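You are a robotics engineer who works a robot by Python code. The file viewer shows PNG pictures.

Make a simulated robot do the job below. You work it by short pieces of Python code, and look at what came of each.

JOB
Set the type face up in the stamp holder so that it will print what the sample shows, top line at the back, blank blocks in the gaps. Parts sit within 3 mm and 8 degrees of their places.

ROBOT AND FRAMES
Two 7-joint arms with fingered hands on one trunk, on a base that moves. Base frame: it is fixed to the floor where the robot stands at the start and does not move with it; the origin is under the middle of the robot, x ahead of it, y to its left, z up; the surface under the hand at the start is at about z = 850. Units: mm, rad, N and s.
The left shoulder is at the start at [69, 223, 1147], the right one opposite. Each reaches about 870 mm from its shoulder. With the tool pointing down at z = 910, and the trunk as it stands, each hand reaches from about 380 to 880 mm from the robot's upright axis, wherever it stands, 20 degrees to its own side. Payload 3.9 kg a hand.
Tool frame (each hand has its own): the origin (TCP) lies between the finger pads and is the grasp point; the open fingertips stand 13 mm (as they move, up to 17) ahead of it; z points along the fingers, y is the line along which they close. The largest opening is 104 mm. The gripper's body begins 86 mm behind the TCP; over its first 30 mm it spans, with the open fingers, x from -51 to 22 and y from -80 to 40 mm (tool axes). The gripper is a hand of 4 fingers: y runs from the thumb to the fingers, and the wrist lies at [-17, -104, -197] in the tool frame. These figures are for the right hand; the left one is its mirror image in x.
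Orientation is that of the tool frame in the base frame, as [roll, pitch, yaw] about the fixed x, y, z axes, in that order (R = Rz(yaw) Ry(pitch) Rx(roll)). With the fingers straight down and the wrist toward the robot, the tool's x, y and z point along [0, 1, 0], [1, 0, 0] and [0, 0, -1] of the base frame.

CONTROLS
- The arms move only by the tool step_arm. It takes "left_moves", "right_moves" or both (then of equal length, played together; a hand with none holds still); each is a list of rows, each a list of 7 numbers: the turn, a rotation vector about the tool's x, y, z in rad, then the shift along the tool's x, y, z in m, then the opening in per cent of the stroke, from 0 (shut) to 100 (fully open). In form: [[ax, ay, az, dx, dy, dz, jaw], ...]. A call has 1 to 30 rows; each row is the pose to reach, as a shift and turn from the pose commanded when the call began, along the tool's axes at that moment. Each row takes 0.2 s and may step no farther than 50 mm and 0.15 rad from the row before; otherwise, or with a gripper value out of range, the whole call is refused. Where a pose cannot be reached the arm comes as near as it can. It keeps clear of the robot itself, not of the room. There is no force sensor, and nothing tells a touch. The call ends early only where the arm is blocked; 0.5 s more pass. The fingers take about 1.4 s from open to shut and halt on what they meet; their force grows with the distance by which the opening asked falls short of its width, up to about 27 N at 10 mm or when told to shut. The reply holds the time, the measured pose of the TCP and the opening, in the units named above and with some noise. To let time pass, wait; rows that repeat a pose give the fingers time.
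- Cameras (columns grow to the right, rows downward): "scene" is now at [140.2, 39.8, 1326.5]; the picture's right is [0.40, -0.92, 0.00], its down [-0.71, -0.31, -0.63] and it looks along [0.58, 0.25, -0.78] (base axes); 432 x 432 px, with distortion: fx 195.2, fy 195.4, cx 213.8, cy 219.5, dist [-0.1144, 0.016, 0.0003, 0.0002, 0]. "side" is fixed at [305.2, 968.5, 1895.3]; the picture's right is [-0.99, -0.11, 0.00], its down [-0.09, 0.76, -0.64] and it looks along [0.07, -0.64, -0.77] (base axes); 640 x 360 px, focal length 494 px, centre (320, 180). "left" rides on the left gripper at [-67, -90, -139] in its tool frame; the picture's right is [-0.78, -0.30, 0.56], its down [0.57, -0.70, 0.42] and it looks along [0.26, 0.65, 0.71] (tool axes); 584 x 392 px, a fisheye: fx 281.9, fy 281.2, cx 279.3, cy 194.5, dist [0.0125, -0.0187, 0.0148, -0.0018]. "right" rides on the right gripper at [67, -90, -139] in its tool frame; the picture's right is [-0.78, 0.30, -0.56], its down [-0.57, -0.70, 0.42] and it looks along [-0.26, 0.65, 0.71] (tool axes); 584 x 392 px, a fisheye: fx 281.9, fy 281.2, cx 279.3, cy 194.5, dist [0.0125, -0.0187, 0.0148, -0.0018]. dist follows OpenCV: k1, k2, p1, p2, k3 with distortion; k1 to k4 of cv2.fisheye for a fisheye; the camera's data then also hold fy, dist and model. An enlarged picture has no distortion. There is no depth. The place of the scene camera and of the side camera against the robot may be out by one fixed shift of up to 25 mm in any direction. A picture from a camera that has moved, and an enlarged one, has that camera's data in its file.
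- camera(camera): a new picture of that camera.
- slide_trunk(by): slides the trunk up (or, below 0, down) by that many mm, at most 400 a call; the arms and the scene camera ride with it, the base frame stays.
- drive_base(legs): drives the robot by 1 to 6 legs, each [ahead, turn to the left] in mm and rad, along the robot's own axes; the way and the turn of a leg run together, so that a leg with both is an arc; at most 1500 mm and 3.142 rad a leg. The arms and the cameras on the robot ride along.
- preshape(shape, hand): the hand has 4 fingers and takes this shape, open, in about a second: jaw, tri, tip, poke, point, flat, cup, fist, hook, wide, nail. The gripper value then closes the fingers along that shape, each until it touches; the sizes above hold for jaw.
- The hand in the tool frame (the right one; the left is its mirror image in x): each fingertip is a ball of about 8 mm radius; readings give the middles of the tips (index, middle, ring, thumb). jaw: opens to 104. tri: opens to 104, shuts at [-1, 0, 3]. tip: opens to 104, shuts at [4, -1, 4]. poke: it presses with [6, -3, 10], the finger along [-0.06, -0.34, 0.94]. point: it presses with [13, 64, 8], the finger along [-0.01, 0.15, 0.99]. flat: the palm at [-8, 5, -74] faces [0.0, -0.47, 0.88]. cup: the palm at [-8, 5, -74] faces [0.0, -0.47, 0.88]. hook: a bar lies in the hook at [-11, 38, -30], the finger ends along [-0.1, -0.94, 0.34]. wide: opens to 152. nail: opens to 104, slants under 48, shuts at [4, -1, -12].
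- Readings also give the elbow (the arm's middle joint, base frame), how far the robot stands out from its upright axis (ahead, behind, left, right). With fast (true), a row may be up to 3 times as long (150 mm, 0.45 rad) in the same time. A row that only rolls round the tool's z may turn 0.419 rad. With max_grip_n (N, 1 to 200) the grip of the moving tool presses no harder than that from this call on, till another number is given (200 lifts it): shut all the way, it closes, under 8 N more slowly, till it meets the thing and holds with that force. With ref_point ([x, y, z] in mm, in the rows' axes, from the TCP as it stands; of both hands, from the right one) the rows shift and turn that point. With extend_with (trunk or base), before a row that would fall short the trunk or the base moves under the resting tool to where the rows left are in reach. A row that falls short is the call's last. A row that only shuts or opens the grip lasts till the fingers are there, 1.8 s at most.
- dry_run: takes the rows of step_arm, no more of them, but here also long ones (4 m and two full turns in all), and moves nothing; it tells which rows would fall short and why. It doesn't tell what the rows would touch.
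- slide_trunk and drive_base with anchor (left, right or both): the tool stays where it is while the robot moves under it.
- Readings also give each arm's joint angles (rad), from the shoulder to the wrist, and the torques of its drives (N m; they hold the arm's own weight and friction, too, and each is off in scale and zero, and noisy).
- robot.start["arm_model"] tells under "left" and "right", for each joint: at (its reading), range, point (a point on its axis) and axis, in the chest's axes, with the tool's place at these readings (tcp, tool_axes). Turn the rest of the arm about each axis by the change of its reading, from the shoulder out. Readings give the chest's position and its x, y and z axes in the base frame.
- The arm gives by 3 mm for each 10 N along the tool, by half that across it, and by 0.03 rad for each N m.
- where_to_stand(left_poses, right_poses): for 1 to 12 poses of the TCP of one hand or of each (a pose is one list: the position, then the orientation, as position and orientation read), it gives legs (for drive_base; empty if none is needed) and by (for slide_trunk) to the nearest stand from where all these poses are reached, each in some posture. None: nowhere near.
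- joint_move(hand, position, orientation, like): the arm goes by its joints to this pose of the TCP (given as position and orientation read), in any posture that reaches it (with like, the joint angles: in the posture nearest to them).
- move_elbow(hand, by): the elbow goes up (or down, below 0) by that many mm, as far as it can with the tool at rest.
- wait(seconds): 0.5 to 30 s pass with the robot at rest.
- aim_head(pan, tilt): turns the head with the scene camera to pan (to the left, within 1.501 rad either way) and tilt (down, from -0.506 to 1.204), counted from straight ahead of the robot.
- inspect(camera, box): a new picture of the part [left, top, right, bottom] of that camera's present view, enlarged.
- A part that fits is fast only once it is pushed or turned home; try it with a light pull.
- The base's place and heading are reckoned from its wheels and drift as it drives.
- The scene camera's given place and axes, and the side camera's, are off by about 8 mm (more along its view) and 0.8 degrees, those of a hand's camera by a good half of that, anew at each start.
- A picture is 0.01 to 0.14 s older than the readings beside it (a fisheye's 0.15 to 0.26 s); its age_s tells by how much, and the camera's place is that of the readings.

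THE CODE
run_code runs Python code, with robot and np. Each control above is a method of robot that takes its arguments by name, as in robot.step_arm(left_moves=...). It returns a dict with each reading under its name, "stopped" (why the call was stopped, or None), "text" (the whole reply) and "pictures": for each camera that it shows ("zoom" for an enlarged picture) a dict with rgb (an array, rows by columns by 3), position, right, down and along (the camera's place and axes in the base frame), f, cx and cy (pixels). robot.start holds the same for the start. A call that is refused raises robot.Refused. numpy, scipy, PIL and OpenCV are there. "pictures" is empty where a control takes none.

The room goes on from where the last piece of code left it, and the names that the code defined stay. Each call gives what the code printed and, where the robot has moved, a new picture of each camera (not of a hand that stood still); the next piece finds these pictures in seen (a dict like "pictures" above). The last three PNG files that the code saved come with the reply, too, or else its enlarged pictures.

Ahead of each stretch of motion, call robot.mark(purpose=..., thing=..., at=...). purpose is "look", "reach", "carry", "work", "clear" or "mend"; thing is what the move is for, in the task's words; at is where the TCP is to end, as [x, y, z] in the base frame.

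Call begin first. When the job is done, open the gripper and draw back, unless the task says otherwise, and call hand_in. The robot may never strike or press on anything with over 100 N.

Request:
begin()

```text
The code runs in /workdir/runs/start0.
time: 0.0
left_position: [388.9, 465.0, 1117.4]
left_orientation: [3.141, 0.0, 1.57]
left_finger_gap: 103.8
left_shape: jaw
left_fingertips: [[-13.1, 58.7, 4.0], [11.5, 60.3, 3.5], [35.3, 60.2, -0.3], [0.7, -59.4, 1.2]]
left_joint angles: [-0.072, 1.082, 0.895, 2.267, 1.37, -1.885, 0.293]
left_joint torques: [7.04, 14.19, 2.12, -0.03, -0.77, 0.95, -0.03]
left_elbow: [74.7, 486.3, 1030.1]
right_position: [506.1, 83.8, 1091.4]
right_orientation: [3.14, 0.0, 1.57]
right_finger_gap: 103.7
right_shape: jaw
right_fingertips: [[12.4, 59.4, 2.6], [-10.7, 59.3, 3.9], [-35.1, 58.7, -0.3], [0.7, -60.3, 0.7]]
right_joint angles: [1.756, 0.668, -1.14, 1.649, -1.911, 1.609, -1.817]
right_joint torques: [11.24, 3.97, 10.76, -0.75, -0.11, -0.15, -0.1]
right_elbow: [363.5, -266.7, 1252.9]
trunk travel left (down, up): [-600.0, 340.0]
robot x, y, heading: [-2.3, 0.9, -0.002]
stands out: [583.0, 235.0, 559.0, 334.0]
chest position: [-0.0, -0.3, 1147.1]
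chest axes: [[1.0, 0.0, -0.0002], [0.0, 1.0, -0.0002], [0.0002, 0.0002, 1.0]]
head pan, tilt: [0.415, 0.89]
at 0 s; pictures: scene, right, left, side
```

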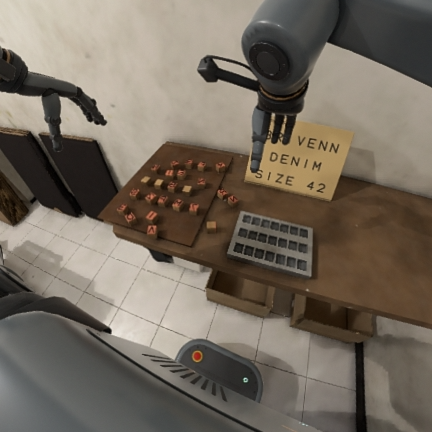

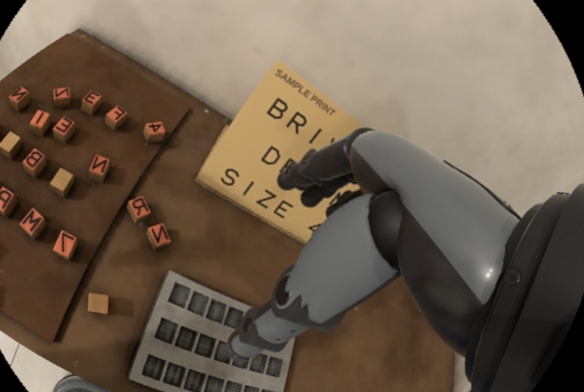

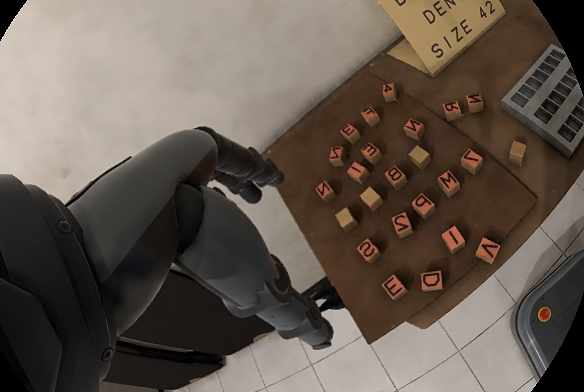

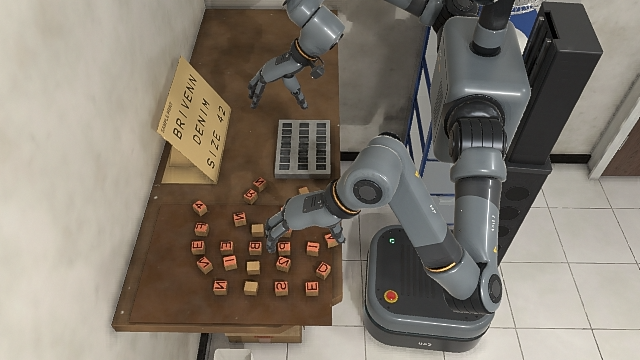

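```python
import numpy as np, cv2, json
from PIL import Image
print(robot.start.keys())
for k,v in robot.start['pictures'].items():
    print(k,{a:b for a,b in v.items() if a!='rgb'})
print(robot.start['arm_model'])
r=robot.inspect(camera='side',box=[150,40,350,200]); Image.fromarray(r['pictures']['zoom']['rgb']).save('a.png')
print({a:b for a,b in r['pictures']['zoom'].items() if a!='rgb'}, r['pictures']['zoom']['rgb'].shape)
r=robot.inspect(camera='side',box=[180,165,350,310]); Image.fromarray(r['pictures']['zoom']['rgb']).save('b.png')
r=robot.inspect(camera='scene',box=[100,140,260,260]); Image.fromarray(r['pictures']['zoom']['rgb']).save('c.png')
```

```text
dict_keys(['stopped', 'text', 'time', 'left_position', 'left_orientation', 'left_finger_gap', 'left_shape', 'left_fingertips', 'left_joint angles', 'left_joint torques', 'left_elbow', 'right_position', 'right_orientation', 'right_finger_gap', 'right_shape', 'right_fingertips', 'right_joint angles', 'right_joint torques', 'right_elbow', 'trunk travel left (down, up)', 'robot x, y, heading', 'stands out', 'chest position', 'chest axes', 'head pan, tilt', 'pictures', 'arm_model'])
scene {'position': array([ 140.2,   39.8, 1326.5]), 'right': array([ 4.034e-01, -9.150e-01,  1.000e-04]), 'down': array([-0.7114, -0.3136, -0.6289]), 'along': array([ 0.5755,  0.2536, -0.7775]), 'f': 195.2, 'cx': 213.8, 'cy': 219.5, 'fy': 195.4, 'dist': array([-0.1144,  0.016 ,  0.0003,  0.0002,  0.    ]), 'model': 'radial', 'age_s': 0.04}
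right {'position': array([ 415.7,  149.7, 1230.7]), 'right': array([ 0.2966, -0.7749,  0.5581]), 'down': array([-0.7008, -0.5737, -0.424 ]), 'along': array([ 0.6487, -0.2653, -0.7133]), 'f': 281.9, 'cx': 279.3, 'cy': 194.5, 'fy': 281.2, 'dist': array([ 0.0125, -0.0187,  0.0148, -0.0018]), 'model': 'fisheye', 'age_s': 0.204}
left {'position': array([ 299. ,  398.4, 1257. ]), 'right': array([-0.2967, -0.7762, -0.5563]), 'down': array([-0.7017,  0.5723, -0.4242]), 'along': array([ 0.6477,  0.2645, -0.7145]), 'f': 281.9, 'cx': 279.3, 'cy': 194.5, 'fy': 281.2, 'dist': array([ 0.0125, -0.0187,  0.0148, -0.0018]), 'model': 'fisheye', 'age_s': 0.225}
side {'position': array([ 305.2,  968.5, 1895.3]), 'right': array([-0.9938, -0.1114,  0.    ]), 'down': array([-0.0852,  0.7603, -0.644 ]), 'along': array([ 0.0718, -0.64  , -0.765 ]), 'f': 494.5, 'cx': 320.0, 'cy': 180.0, 'age_s': 0.047}
{'left': {'at': [-0.07191, 1.08193, 0.89448, 2.26718, 1.37061, -1.88426, 0.29287], 'range': [[-1.15192, 2.96706], [-0.40143, 2.56563], [-2.56563, 2.56563], [0.03491, 2.51327], [-2.86234, 2.86234], [-2.00713, 2.00713], [-3.00197, 3.00197]], 'point': [[69.8, 153.3, 0.1], [68.4, 222.8, 0.2], [63.9, 299.4, -40.4], [73.4, 489.3, -115.9], [144.0, 486.8, -27.6], [283.8, 482.1, 167.2], [316.9, 482.1, 123.3]], 'axis': [[0.0, -0.9553, -0.2957], [0.9974, 0.0213, -0.0685], [0.0509, -0.8824, 0.4677], [0.7463, -0.2776, -0.605], [-0.5418, 0.2746, -0.7944], [-0.2305, -0.9574, -0.1738], [-0.6019, -0.0001, 0.7986]], 'slides': [False, False, False, False, False, False, False], 'tcp': [388.2, 465.3, -29.4], 'tool_axes': [[0.0, 1.0, 0.0001], [1.0, 0.0, 0.0001], [0.0001, 0.0001, -1.0]]}, 'right': {'at': [1.7565, 0.66776, -1.1404, 1.64916, -1.91131, 1.60884, -1.81689], 'range': [[-1.15192, 2.96706], [-0.40143, 2.56563],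 [-2.56563, 2.56563], [0.03491, 2.51327], [-2.86234, 2.86234], [-2.00713, 2.00713], [-3.00197, 3.00197]], 'point': [[69.8, -153.7, 0.1], [90.0, -216.1, 23.3], [169.6, -241.4, 46.8], [362.5, -272.4, 107.6], [409.0, -173.1, 135.4], [401.0, 66.5, 140.5], [434.1, 66.5, 96.6]], 'axis': [[0.0, -0.9554, 0.2954], [0.1847, -0.2903, -0.9389], [0.9171, -0.2926, 0.2709], [-0.3153, -0.1164, 0.9418], [0.1714, 0.9692, 0.1771], [-0.7745, 0.2437, -0.5837], [0.6019, 0.0003, -0.7985]], 'slides': [False, False, False, False, False, False, False], 'tcp': [505.5, 83.3, -56.0], 'tool_axes': [[-0.0002, 1.0, 0.0003], [1.0, 0.0002, 0.0001], [0.0001, 0.0003, -1.0]]}}
{'position': array([ 305.2,  968.5, 1895.3]), 'right': array([-0.9938, -0.1114,  0.    ]), 'down': array([-0.0852,  0.7603, -0.644 ]), 'along': array([ 0.0718, -0.64  , -0.765 ]), 'f': 1112.7, 'cx': 477.5, 'cy': 315.0, 'age_s': 0.047} (360, 640, 3)
at 0 s; pictures: a.png, b.png, c.png
```

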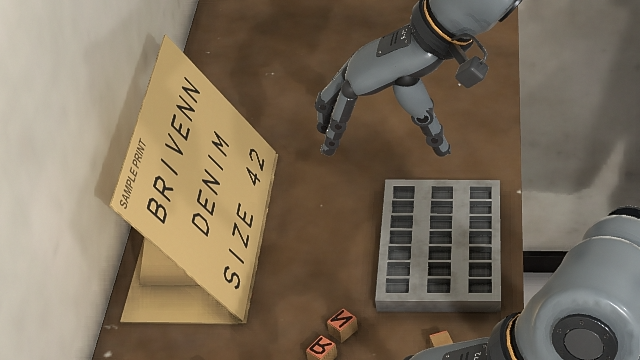

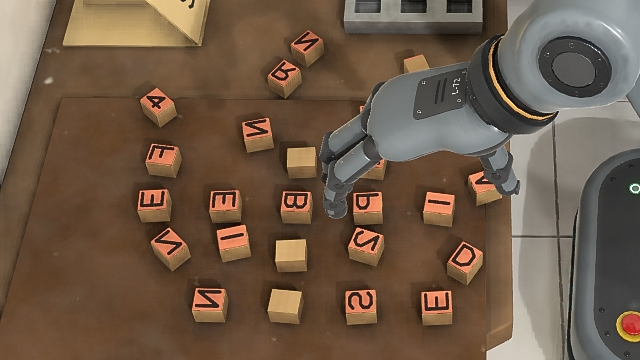

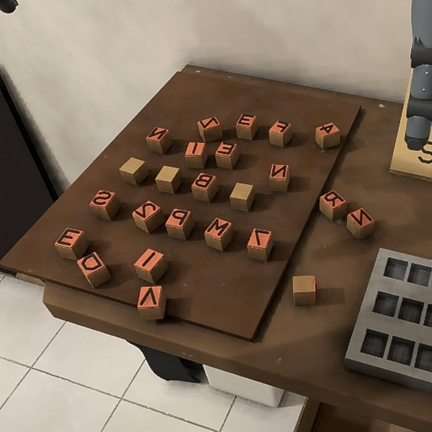

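```python
def zoom(cam,box,name=None):
    r=robot.inspect(camera=cam,box=box); p=r['pictures']['zoom']
    if name: Image.fromarray(p['rgb']).save(name)
    return p
p=zoom('left',[300,70,440,230],'a.png'); print(p['rgb'].shape,{a:b for a,b in p.items() if a!='rgb'})
p=zoom('left',[330,170,520,310],'b.png')
p=zoom('left',[390,70,560,210],'c.png')
```

```text
(584, 584, 3) {'position': array([ 299. ,  398.4, 1257. ]), 'right': array([-0.2967, -0.7762, -0.5563]), 'down': array([-0.7017,  0.5723, -0.4242]), 'along': array([ 0.6477,  0.2645, -0.7145]), 'f': 859.4, 'cx': -37.2, 'cy': 461.3, 'age_s': 0.225}
at 0 s; pictures: a.png, b.png, c.png
```

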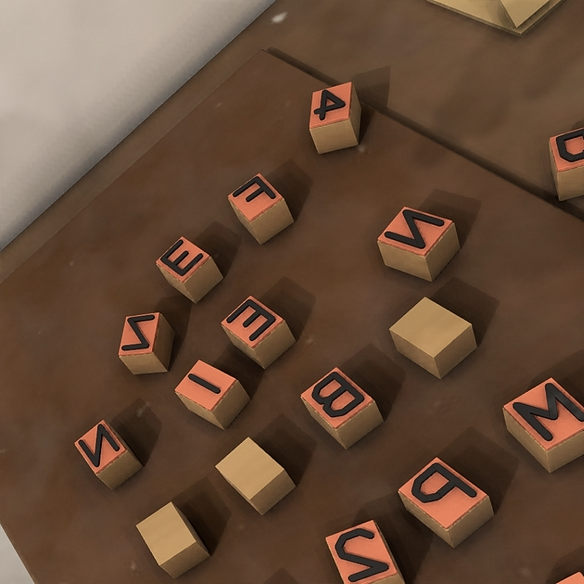

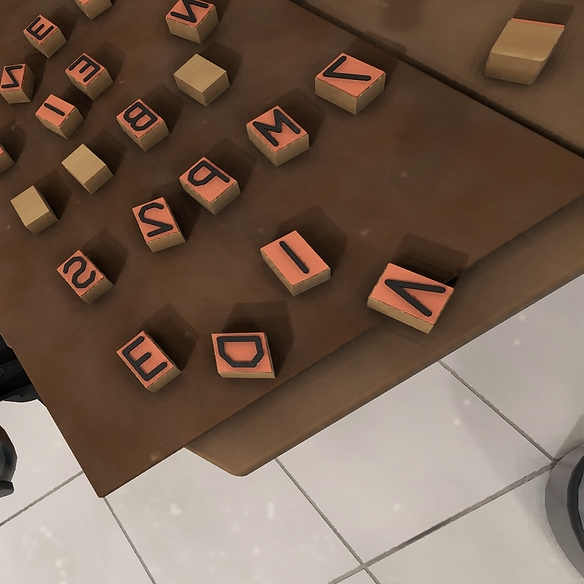

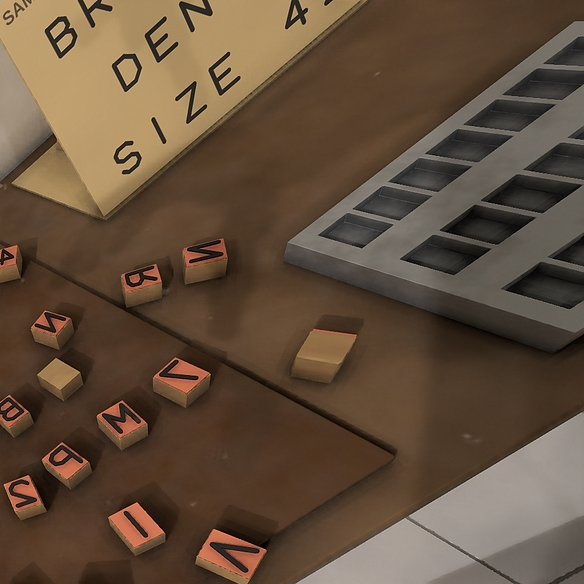

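```python
p=zoom('scene',[240,110,360,210],'a.png')
p=zoom('scene',[195,185,325,285],'b.png')
p=zoom('right',[50,180,210,330],'c.png')
```

```text
at 0 s; pictures: a.png, b.png, c.png
```

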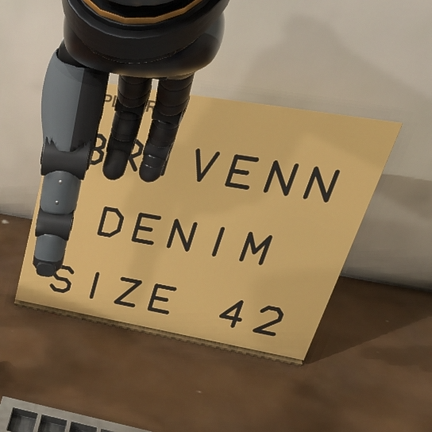

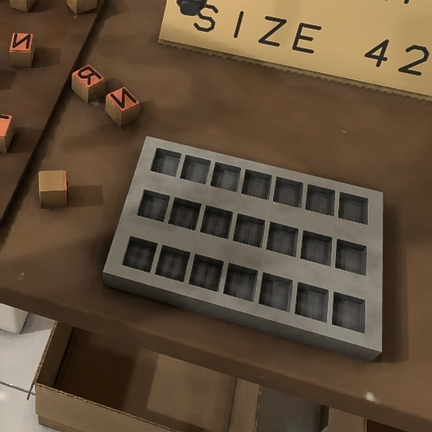

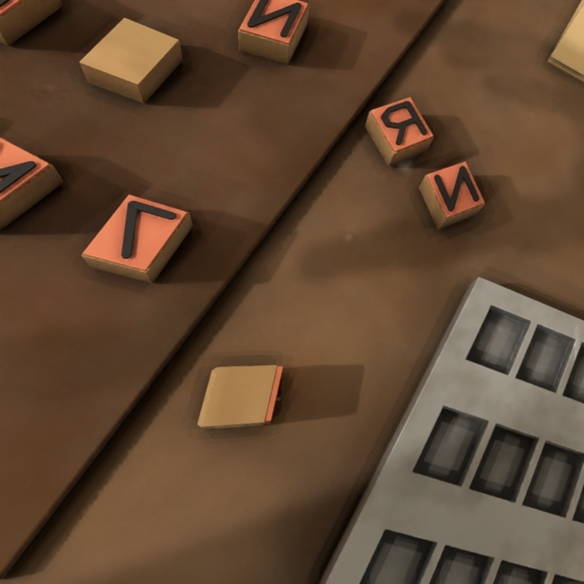

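```python
from scipy.spatial.transform import Rotation as Rot
from scipy.optimize import least_squares
def camR(p): return np.array([p['right'],p['down'],p['along']],float)
def proj(p,X):
    X=np.asarray(X,float); c=(X-p['position'])@camR(p).T
    x=c[...,0]/c[...,2]; y=c[...,1]/c[...,2]
    m=p.get('model')
    if m=='fisheye':
        r=np.sqrt(x*x+y*y)+1e-12; t=np.arctan(r); k=p['dist']
        td=t*(1+k[0]*t**2+k[1]*t**4+k[2]*t**6+k[3]*t**8); x=x*td/r; y=y*td/r
    elif m=='radial':
        k=p['dist']; r2=x*x+y*y; s=1+k[0]*r2+k[1]*r2*r2+k[4]*r2**3
        x,y=x*s+2*k[2]*x*y+k[3]*(r2+2*x*x), y*s+k[2]*(r2+2*y*y)+2*k[3]*x*y
    return np.stack([p['f']*x+p['cx'],p.get('fy',p['f'])*y+p['cy']],-1)
def ray(p,uv):
    uv=np.asarray(uv,float)
    d=np.stack([(uv[...,0]-p['cx'])/p['f'],(uv[...,1]-p['cy'])/p['f'],np.ones(uv.shape[:-1])],-1)@camR(p)
    return d/np.linalg.norm(d,axis=-1,keepdims=True)
def onz(p,uv,z):
    d=ray(p,uv); t=(z-p['position'][2])/d[...,2]
    return p['position']+d*t[...,None]
def tri(obs):
    A=np.zeros((3,3)); b=np.zeros(3)
    for p,uv in obs:
        d=ray(p,uv); M=np.eye(3)-np.outer(d,d); A+=M; b+=M@p['position']
    X=np.linalg.solve(A,b)
    return X,[np.linalg.norm(np.cross(X-p['position'],ray(p,uv))) for p,uv in obs]
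def topview(ps,xr,yr,z,s=3):
    # image: up=+x, left=+y
    H=int((xr[1]-xr[0])*s); W=int((yr[1]-yr[0])*s)
    X=xr[1]-(np.arange(H)+.5)/s; Y=yr[1]-(np.arange(W)+.5)/s
    P=np.stack([*np.meshgrid(X,Y,indexing='ij'),np.full((H,W),z)],-1)
    out=np.zeros((H,W,3),np.uint8); best=np.zeros((H,W))
    for p in ps:
        uv=proj(p,P).astype(np.float32); h,w=p['rgb'].shape[:2]
        m=np.minimum(np.minimum(uv[...,0],w-1-uv[...,0]),np.minimum(uv[...,1],h-1-uv[...,1]))
        sc=np.where(m>0,p['f']+m*0.01,0)
        im=cv2.remap(p['rgb'],uv[...,0]-0.5*(p.get('model') is None),uv[...,1]-0.5*(p.get('model') is None),cv2.INTER_CUBIC)
        k=sc>best; out[k]=im[k]; best[k]=sc[k]
    return out
def tiles(cam,x0,y0,x1,y1,w,h,ov=0.25):
    nx=max(1,int(np.ceil((x1-x0-w)/(w*(1-ov))))+1); ny=max(1,int(np.ceil((y1-y0-h)/(h*(1-ov))))+1)
    out=[]
    for a in np.linspace(x0,max(x0,x1-w),nx):
        for b in np.linspace(y0,max(y0,y1-h),ny):
            out.append(zoom(cam,[int(a),int(b),int(a+w),int(b+h)]))
    return out
T0={}
T0['left']=tiles('left',300,30,584,320,100,100)
T0['right']=tiles('right',0,60,310,392,100,100)
T0['side']=tiles('side',170,105,350,310,106,60)
T0['scene']=tiles('scene',105,145,325,285,72,72)
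print({k:len(v) for k,v in T0.items()})
for k,n in (('left','a'),('right','b'),('side','c')):
    Image.fromarray(topview(T0[k],(330,720),(-80,480),880,2)).save(n+'.png')
```

```text
{'left': 16, 'right': 20, 'side': 10, 'scene': 12}
at 0 s; pictures: a.png, b.png, c.png
```

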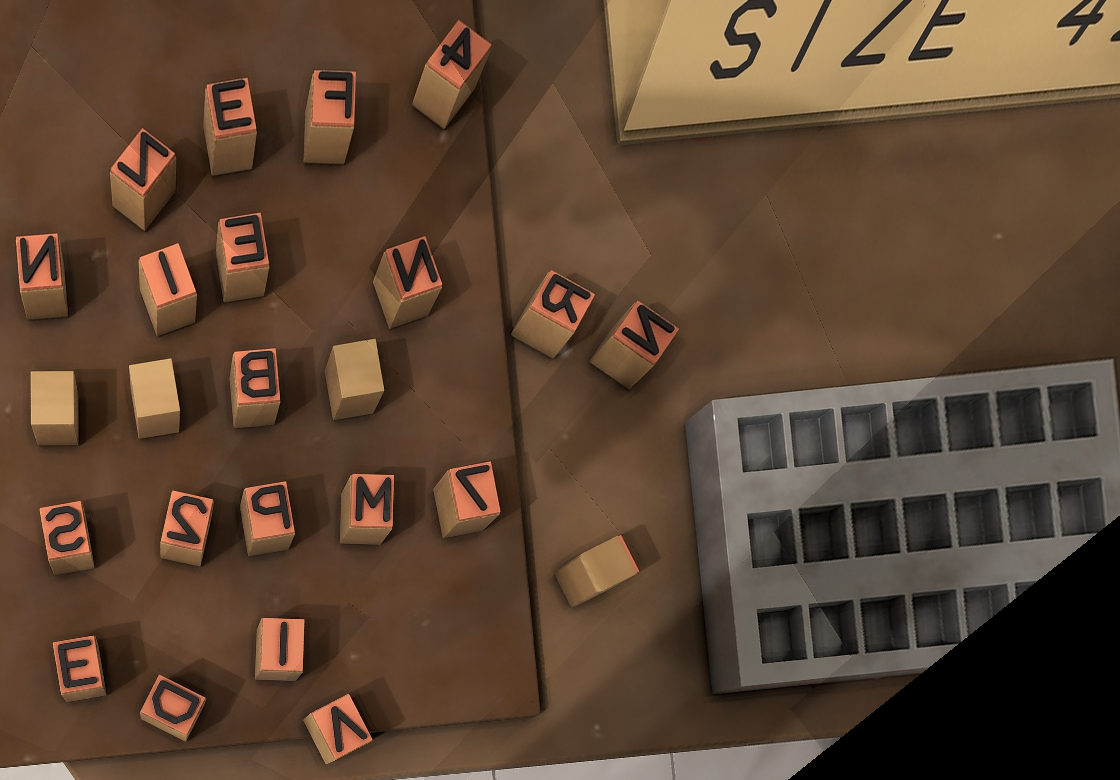

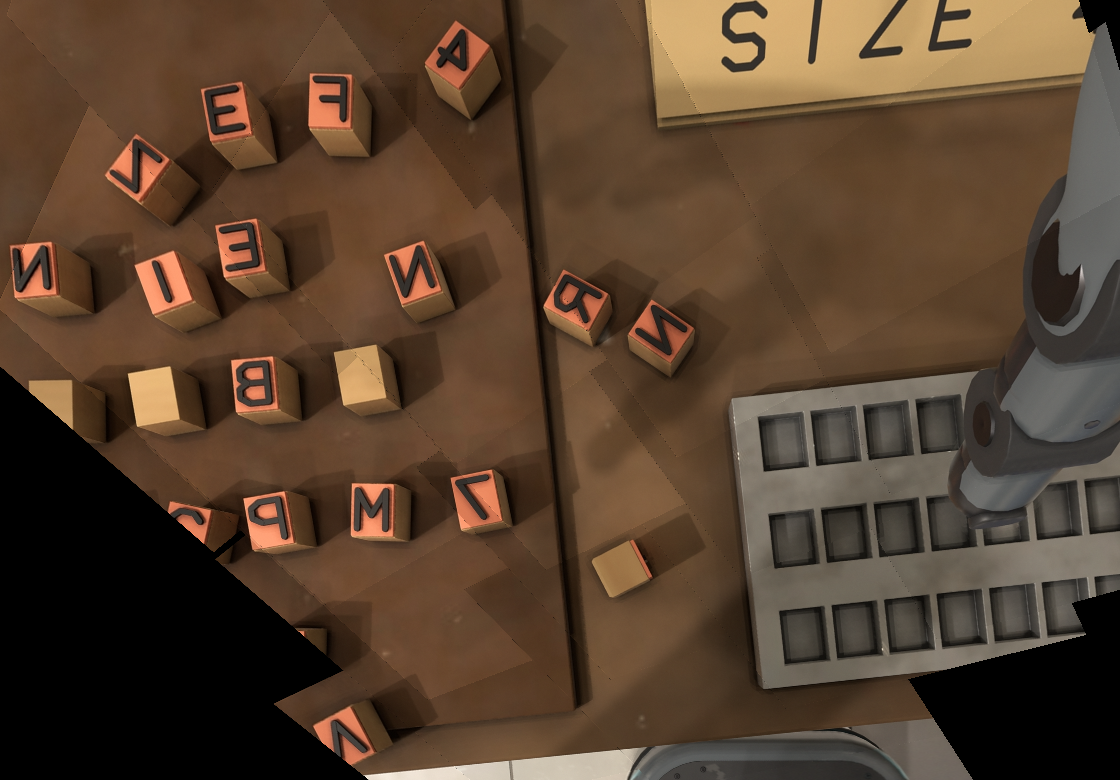

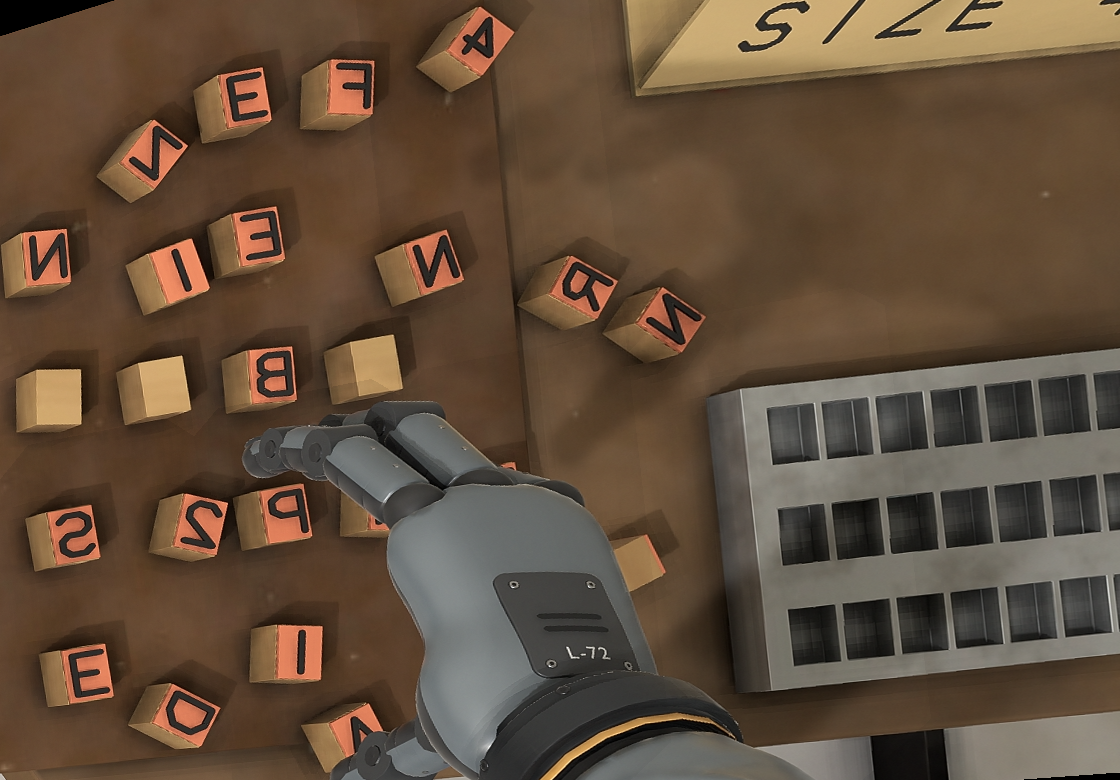

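```python
def px2w(u,v): return np.array([720-v/2,480-u/2])
B0={'N1':(38,260),'Z':(143,160),'E1':(228,103),'F':(333,96),'4':(465,48),'I1':(165,272),'E2':(242,240),'N2':(415,265),'R':(566,297),'N3':(650,328),
'b1':(53,398),'b2':(153,387),'B':(255,375),'b3':(357,366),'S':(64,527),'2':(188,518),'P':(266,508),'M':(373,500),'7':(476,488),'E3':(78,662),'I2':(282,643),'D':(177,703),'V':(342,725),'I3':(610,562)}
B0={k:px2w(*v) for k,v in B0.items()}
PS=robot.start['pictures']
def zoomat(cam,X,mag=6,base=None):
    b=base if base is not None else robot.camera(camera=cam)['pictures'][cam]
    uv=proj(b,np.array(X,float)); H,W=b['rgb'].shape[:2]
    w=W/mag; h=(W/mag if cam!='side' else H/mag)
    x0=np.clip(uv[0]-w/2,0,W-w); y0=np.clip(uv[1]-h/2,0,H-h)
    return zoom(cam,[int(x0),int(y0),int(x0+w),int(y0+h)])
ZL={k:zoomat('left',[*v,880],8,PS['left']) for k,v in B0.items()}
ims=[]
for k,v in B0.items():
    im=topview([ZL[k]],(v[0]-25,v[0]+25),(v[1]-25,v[1]+25),880,5).copy()
    im=cv2.resize(im,(250,250)); cv2.putText(im,k,(5,20),0,0.7,(255,255,255),2); ims.append(im)
Image.fromarray(np.vstack([np.hstack(ims[i:i+6]) for i in range(0,24,6)])).save('a.png')
p=zoomat('right',[*B0['I3'],870],10,PS['right']); Image.fromarray(p['rgb']).save('b.png'); print(p['f'])
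p=zoomat('right',[480,90,875],6,PS['right']); Image.fromarray(p['rgb']).save('c.png'); print(p['f'])
print({k:v.tolist() for k,v in B0.items()})
```

```text
1409.8
1172.5
{'N1': [590.0, 461.0], 'Z': [640.0, 408.5], 'E1': [668.5, 366.0], 'F': [672.0, 313.5], '4': [696.0, 247.5], 'I1': [584.0, 397.5], 'E2': [600.0, 359.0], 'N2': [587.5, 272.5], 'R': [571.5, 197.0], 'N3': [556.0, 155.0], 'b1': [521.0, 453.5], 'b2': [526.5, 403.5], 'B': [532.5, 352.5], 'b3': [537.0, 301.5], 'S': [456.5, 448.0], '2': [461.0, 386.0], 'P': [466.0, 347.0], 'M': [470.0, 293.5], '7': [476.0, 242.0], 'E3': [389.0, 441.0], 'I2': [398.5, 339.0], 'D': [368.5, 391.5], 'V': [357.5, 309.0], 'I3': [439.0, 175.0]}
at 0 s; pictures: a.png, b.png, c.png
```

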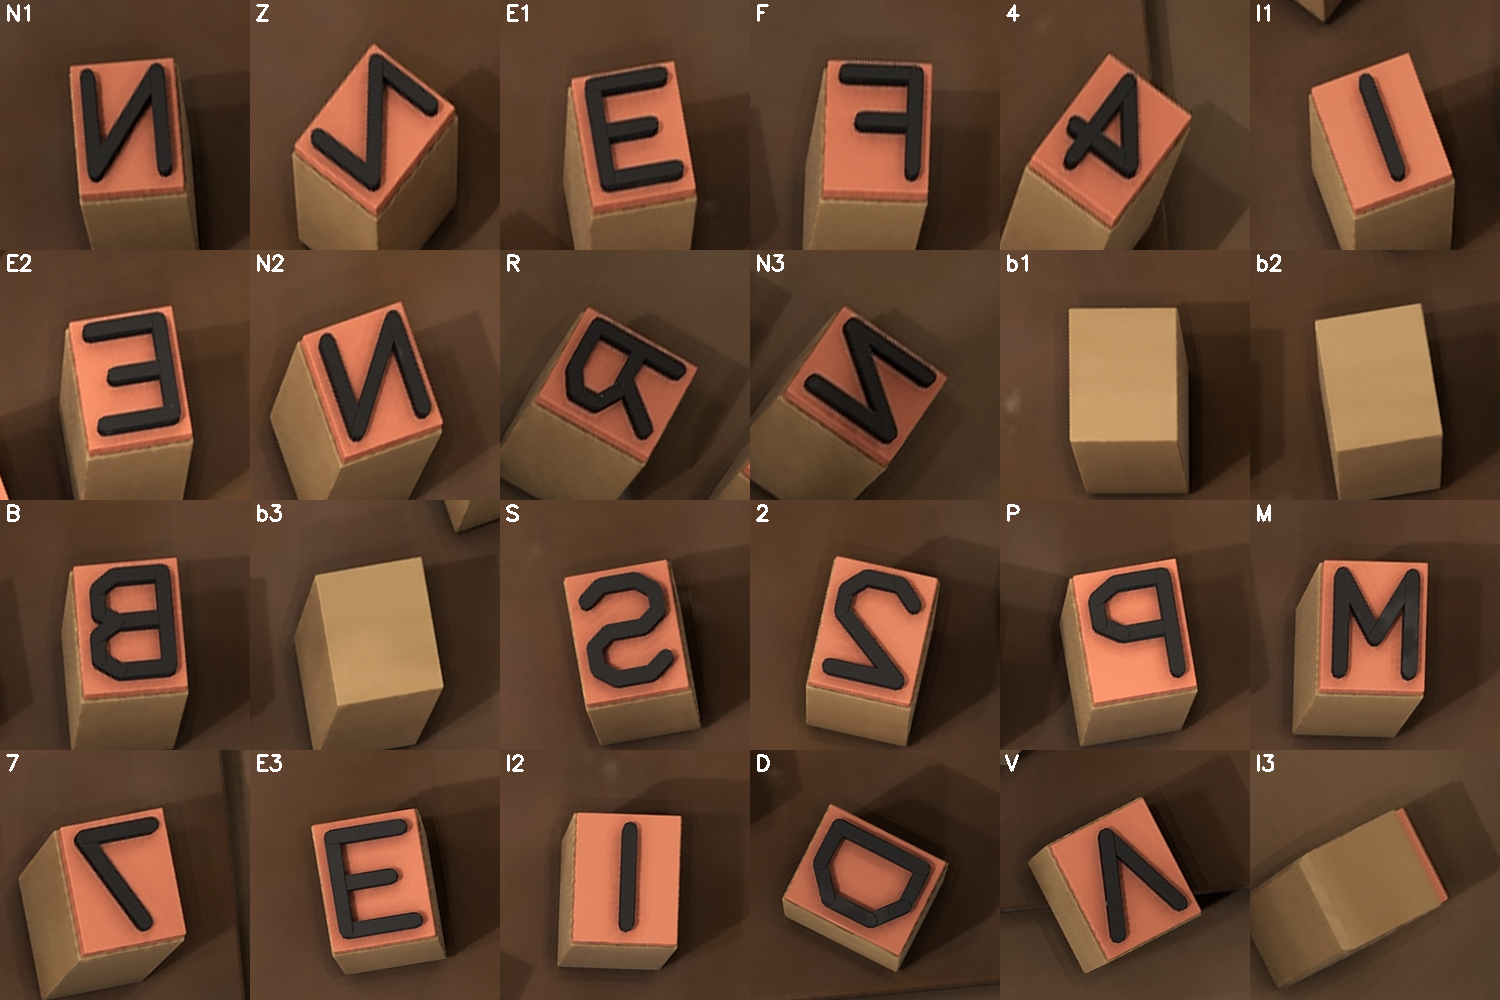

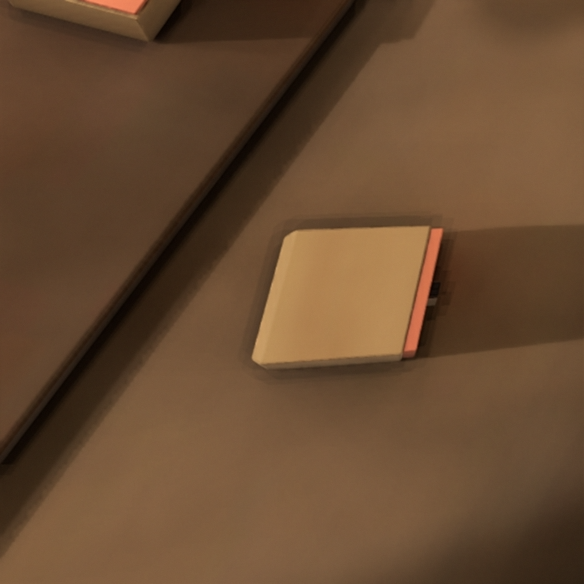

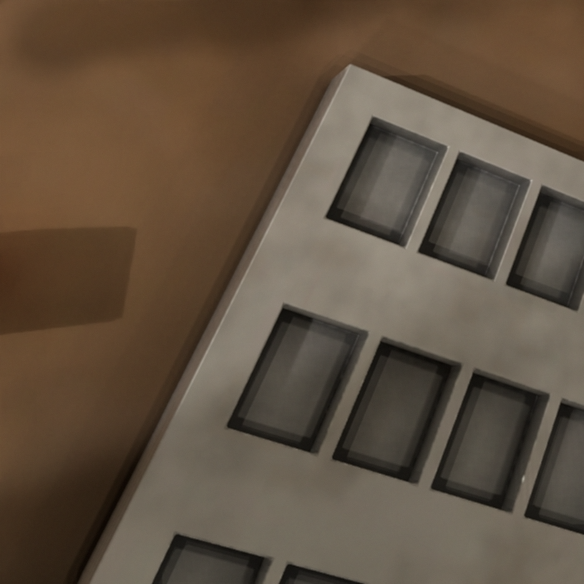

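```python
Z0={'left':ZL}
for cam in ('right','side','scene'):
    Z0[cam]={}
    for k,v in B0.items():
        uv=proj(PS[cam],np.array([*v,880.])); H,W=PS[cam]['rgb'].shape[:2]
        if 3<uv[0]<W-3 and 3<uv[1]<H-3: Z0[cam][k]=zoomat(cam,[*v,880],6,PS[cam])
def pinkmask(im):
    f=im.astype(float); r,g,b=f[...,0],f[...,1],f[...,2]
    return ((r>130)&(r>1.48*g)&(g<1.7*b+10)).astype(np.uint8)
def lettercent(p,xy,z=880,rad=30,s=4):
    im=topview([p],(xy[0]-rad,xy[0]+rad),(xy[1]-rad,xy[1]+rad),z,s)
    m=pinkmask(im); dark=(im.max(-1)<62)&(im.max(-1)>0)
    m2=cv2.morphologyEx(m,cv2.MORPH_CLOSE,np.ones((5*s,5*s),np.uint8))
    n,lab,st,ce=cv2.connectedComponentsWithStats(m2)
    best=None
    for i in range(1,n):
        if st[i,4]<250*s*s: continue
        d=np.linalg.norm(ce[i]-rad*s)
        if best is None or d<best[0]: best=(d,i)
    if best is None: return None
    pts=np.argwhere(lab==best[1])[:,::-1].astype(np.float32)
    (cx,cy),(a,b),ang=cv2.minAreaRect(pts)
    return np.array([xy[0]+rad-(cx+.5)/s,xy[1]+rad-(cy+.5)/s,z]),a/s,b/s,ang
C={}
for cam in Z0:
    for k,p in Z0[cam].items():
        if k[0]=='b' or k=='I3': continue
        r=lettercent(p,B0[k])
        if r: C[cam,k]=r
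for k in B0:
    print(k,[(cam,np.round(C[cam,k][0][:2],1).tolist(),round(C[cam,k][1],1),round(C[cam,k][2],1),round(C[cam,k][3])) for cam in Z0 if (cam,k) in C])
```

```text
N1 [('left', [589.4, 460.0], 26.7, 20.8, 85), ('right', [591.8, 455.4], 27.6, 21.9, 85), ('side', [585.6, 461.8], 27.3, 22.8, 85)]
Z [('left', [639.9, 407.2], 21.8, 27.3, 38), ('right', [642.4, 404.1], 22.2, 26.7, 37), ('side', [634.5, 410.9], 22.1, 28.2, 38), ('scene', [619.1, 392.6], 30.5, 17.8, 81)]
E1 [('left', [666.6, 363.1], 27.8, 21.4, 80), ('right', [668.9, 360.8], 28.1, 21.3, 80), ('side', [659.8, 368.2], 27.5, 23.2, 80)]
F [('left', [671.4, 312.0], 21.3, 27.9, 2), ('right', [672.9, 310.4], 21.8, 28.0, 2), ('side', [662.9, 317.4], 23.1, 27.8, 2), ('scene', [693.5, 335.9], 15.0, 16.8, 90)]
4 [('left', [698.9, 244.0], 21.1, 28.1, 37), ('right', [699.5, 243.5], 22.5, 27.5, 36), ('side', [688.3, 250.4], 22.4, 28.6, 37)]
I1 [('left', [582.4, 395.4], 27.1, 21.5, 70), ('right', [584.3, 391.5], 27.9, 21.4, 70), ('side', [576.6, 397.6], 27.3, 23.1, 70), ('scene', [605.3, 415.9], 17.2, 23.0, 0)]
E2 [('left', [598.7, 357.5], 27.4, 21.4, 81), ('right', [600.3, 354.2], 27.7, 21.5, 80), ('side', [591.6, 360.3], 27.3, 23.3, 80), ('scene', [621.0, 378.5], 17.7, 20.7, 0)]
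N2 [('left', [588.0, 270.7], 27.1, 22.0, 71), ('right', [588.3, 268.1], 27.6, 21.6, 70), ('side', [578.0, 273.5], 27.3, 23.5, 70), ('scene', [605.8, 290.1], 24.5, 23.2, 90)]
R [('left', [573.0, 194.9], 25.4, 21.5, 29), ('right', [566.1, 195.0], 26.1, 21.6, 28), ('side', [562.7, 201.3], 27.5, 22.7, 29), ('scene', [579.5, 216.0], 28.8, 26.2, 30)]
N3 [('right', [550.2, 153.0], 25.7, 21.5, 34), ('side', [544.4, 158.4], 29.4, 23.5, 34), ('scene', [562.3, 172.6], 28.7, 26.2, 32)]
b1 []
b2 []
B [('left', [531.3, 351.5], 26.9, 21.2, 85), ('right', [531.9, 347.4], 27.2, 22.4, 85), ('side', [523.9, 352.0], 27.2, 23.1, 85), ('scene', [553.6, 369.8], 17.5, 25.2, 0)]
b3 []
S [('left', [455.9, 446.0], 26.6, 20.9, 80), ('side', [451.6, 443.6], 27.2, 23.0, 80)]
2 [('left', [461.2, 384.4], 20.9, 26.7, 12), ('side', [454.7, 382.4], 22.8, 27.4, 12), ('scene', [444.9, 404.2], 27.8, 24.7, 81)]
P [('left', [463.9, 345.2], 26.5, 21.3, 80), ('right', [464.0, 340.4], 27.0, 21.6, 79), ('side', [456.1, 343.8], 27.1, 23.1, 80), ('scene', [488.4, 361.3], 29.6, 20.3, 80)]
M [('left', [470.2, 292.6], 21.3, 26.7, 2), ('right', [469.7, 288.2], 21.8, 26.7, 1), ('scene', [490.4, 308.5], 19.0, 29.8, 0)]
7 [('left', [476.5, 240.2], 26.5, 21.8, 79), ('right', [475.4, 235.9], 26.8, 21.5, 79), ('scene', [495.9, 256.0], 29.4, 25.1, 80)]
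E3 [('left', [388.8, 439.5], 26.2, 20.8, 81), ('side', [384.2, 434.9], 26.9, 22.9, 81), ('scene', [369.9, 427.8], 29.9, 25.5, 27)]
I2 [('left', [398.0, 337.8], 21.2, 26.3, 2), ('side', [389.8, 333.9], 23.2, 27.2, 1), ('scene', [420.3, 348.6], 16.5, 29.4, 1)]
D [('left', [370.3, 390.1], 25.8, 21.1, 27), ('side', [363.8, 385.0], 27.7, 22.4, 27), ('scene', [395.2, 396.9], 17.9, 24.1, 25)]
V [('left', [357.4, 307.9], 25.9, 21.4, 63), ('side', [349.7, 306.0], 19.7, 23.1, 63), ('scene', [381.0, 316.4], 29.8, 24.3, 67)]
I3 []
at 0 s; pictures: 157_zoom.png, 158_zoom.png, 159_zoom.png
```

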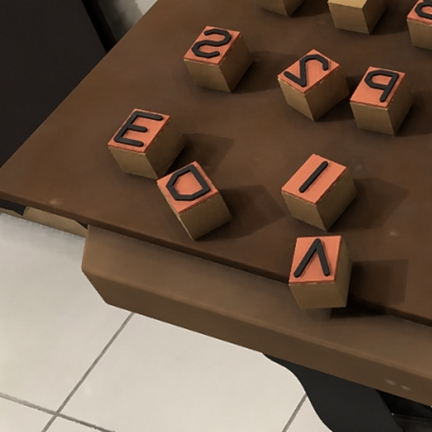

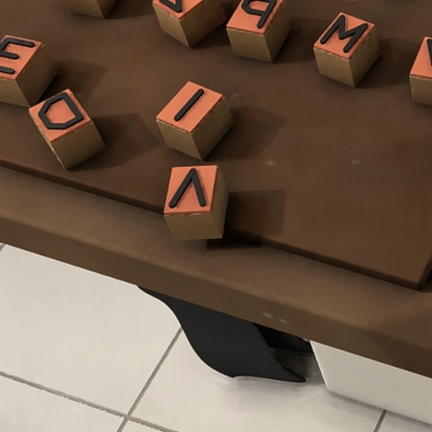

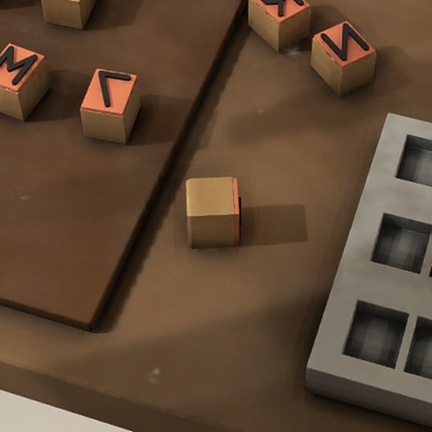

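```python
for k,p in Z0['scene'].items():
    if k[0]=='b' or k=='I3': continue
    r=lettercent(p,B0[k]+[22,18],rad=24)
    if r: C['scene',k]=r
    else: C.pop(('scene',k),None)
def corr(p,c):
    q=dict(p); R=camR(p); q['position']=p['position']+c[:3]@R
    R2=Rot.from_rotvec(c[3:6]).as_matrix().T@R
    q['right'],q['down'],q['along']=R2
    return q
cams=['left','right','side','scene']
names=[k for k in B0 if k[0]!='b' and k!='I3']
obs=[(cam,k,proj(Z0[cam][k],C[cam,k][0])) for (cam,k) in C if not (cam=='side' and k=='V')]
sig={'left':[2.5]*3+[.005]*3,'right':[2.5]*3+[.005]*3,'side':[15]*3+[.01]*3,'scene':[15]*3+[.01]*3}
def res(x):
    cc={c:x[6*i:6*i+6] for i,c in enumerate(cams)}; zz=x[24:26]; xy=x[26:].reshape(-1,2)
    r=[cc[c]/sig[c] for c in cams]
    for cam,k,uv in obs:
        X=np.array([*xy[names.index(k)],zz[1] if k in('R','N3') else zz[0]])
        q=corr(Z0[cam][k],cc[cam]); d=ray(q,uv); e=np.cross(X-q['position'],d)
        r.append(e/0.6)
    return np.concatenate(r)
x0=np.concatenate([np.zeros(24),[880,872],np.array([B0[k] for k in names]).ravel()])
s=least_squares(res,x0,loss='soft_l1')
np.set_printoptions(suppress=True,precision=3,linewidth=160)
CC={c:s.x[6*i:6*i+6] for i,c in enumerate(cams)}
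print(CC,s.x[24:26]); print(np.round(np.linalg.norm(s.fun[24:].reshape(-1,3),axis=1)*.6,1))
XY={k:s.x[26:].reshape(-1,2)[i] for i,k in enumerate(names)}; print(XY)
zt=s.x[24]
for cam,n in (('left','a'),('right','b'),('scene','c')):
    Image.fromarray(topview([corr(p,CC[cam]) for p in T0[cam]],(360,570),(-110,230),870,3)).save(n+'.png')
```

```text
{'left': array([10.939, -2.305, -1.117, -0.004, -0.024,  0.016]), 'right': array([-3.877, -3.374, -0.174, -0.009, -0.012,  0.002]), 'side': array([21.605, 11.388, 22.887,  0.004, -0.02 ,  0.028]), 'scene': array([-49.831, -24.035, -52.214,  -0.075,   0.076,  -0.008])} [882.392 874.69 ]
[0.8 0.3 0.8 0.9 0.6 0.6 0.5 0.2 4.3 0.2 2.3 0.7 0.3 0.7 1.9 2.4 0.7 0.3 1.5 0.5 0.1 0.3 0.6 0.8 0.3 0.3 1.1 4.2 3.8 0.2 0.3 0.5 0.4 1.5 0.7 0.4 0.2 0.5 0.4
 0.5 1.6 0.7 0.2 0.5 0.2 0.3 0.7 0.6 0.6 1.2 0.4 2.  1.2 0.9 1.1 1.8 3.1 0.8 2.  0.9 0.3 1.4 0.5 1.  2.8 1.7 3.  0.9 3.1 1.3]
{'N1': array([587.545, 459.775]), 'Z': array([636.558, 408.304]), 'E1': array([661.879, 365.263]), 'F': array([664.955, 315.271]), '4': array([690.059, 248.945]), 'I1': array([579.617, 396.264]), 'E2': array([594.674, 359.281]), 'N2': array([581.708, 274.491]), 'R': array([565.911, 199.186]), 'N3': array([547.634, 156.632]), 'B': array([527.515, 353.226]), 'S': array([456.289, 445.175]), '2': array([459.384, 384.995]), 'P': array([460.725, 346.783]), 'M': array([466.128, 295.06 ]), '7': array([471.483, 243.063]), 'E3': array([390.06 , 438.954]), 'I2': array([395.551, 339.972]), 'D': array([369.098, 391.172]), 'V': array([354.619, 310.351])}
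at 0 s; pictures: a.png, b.png, c.png
```

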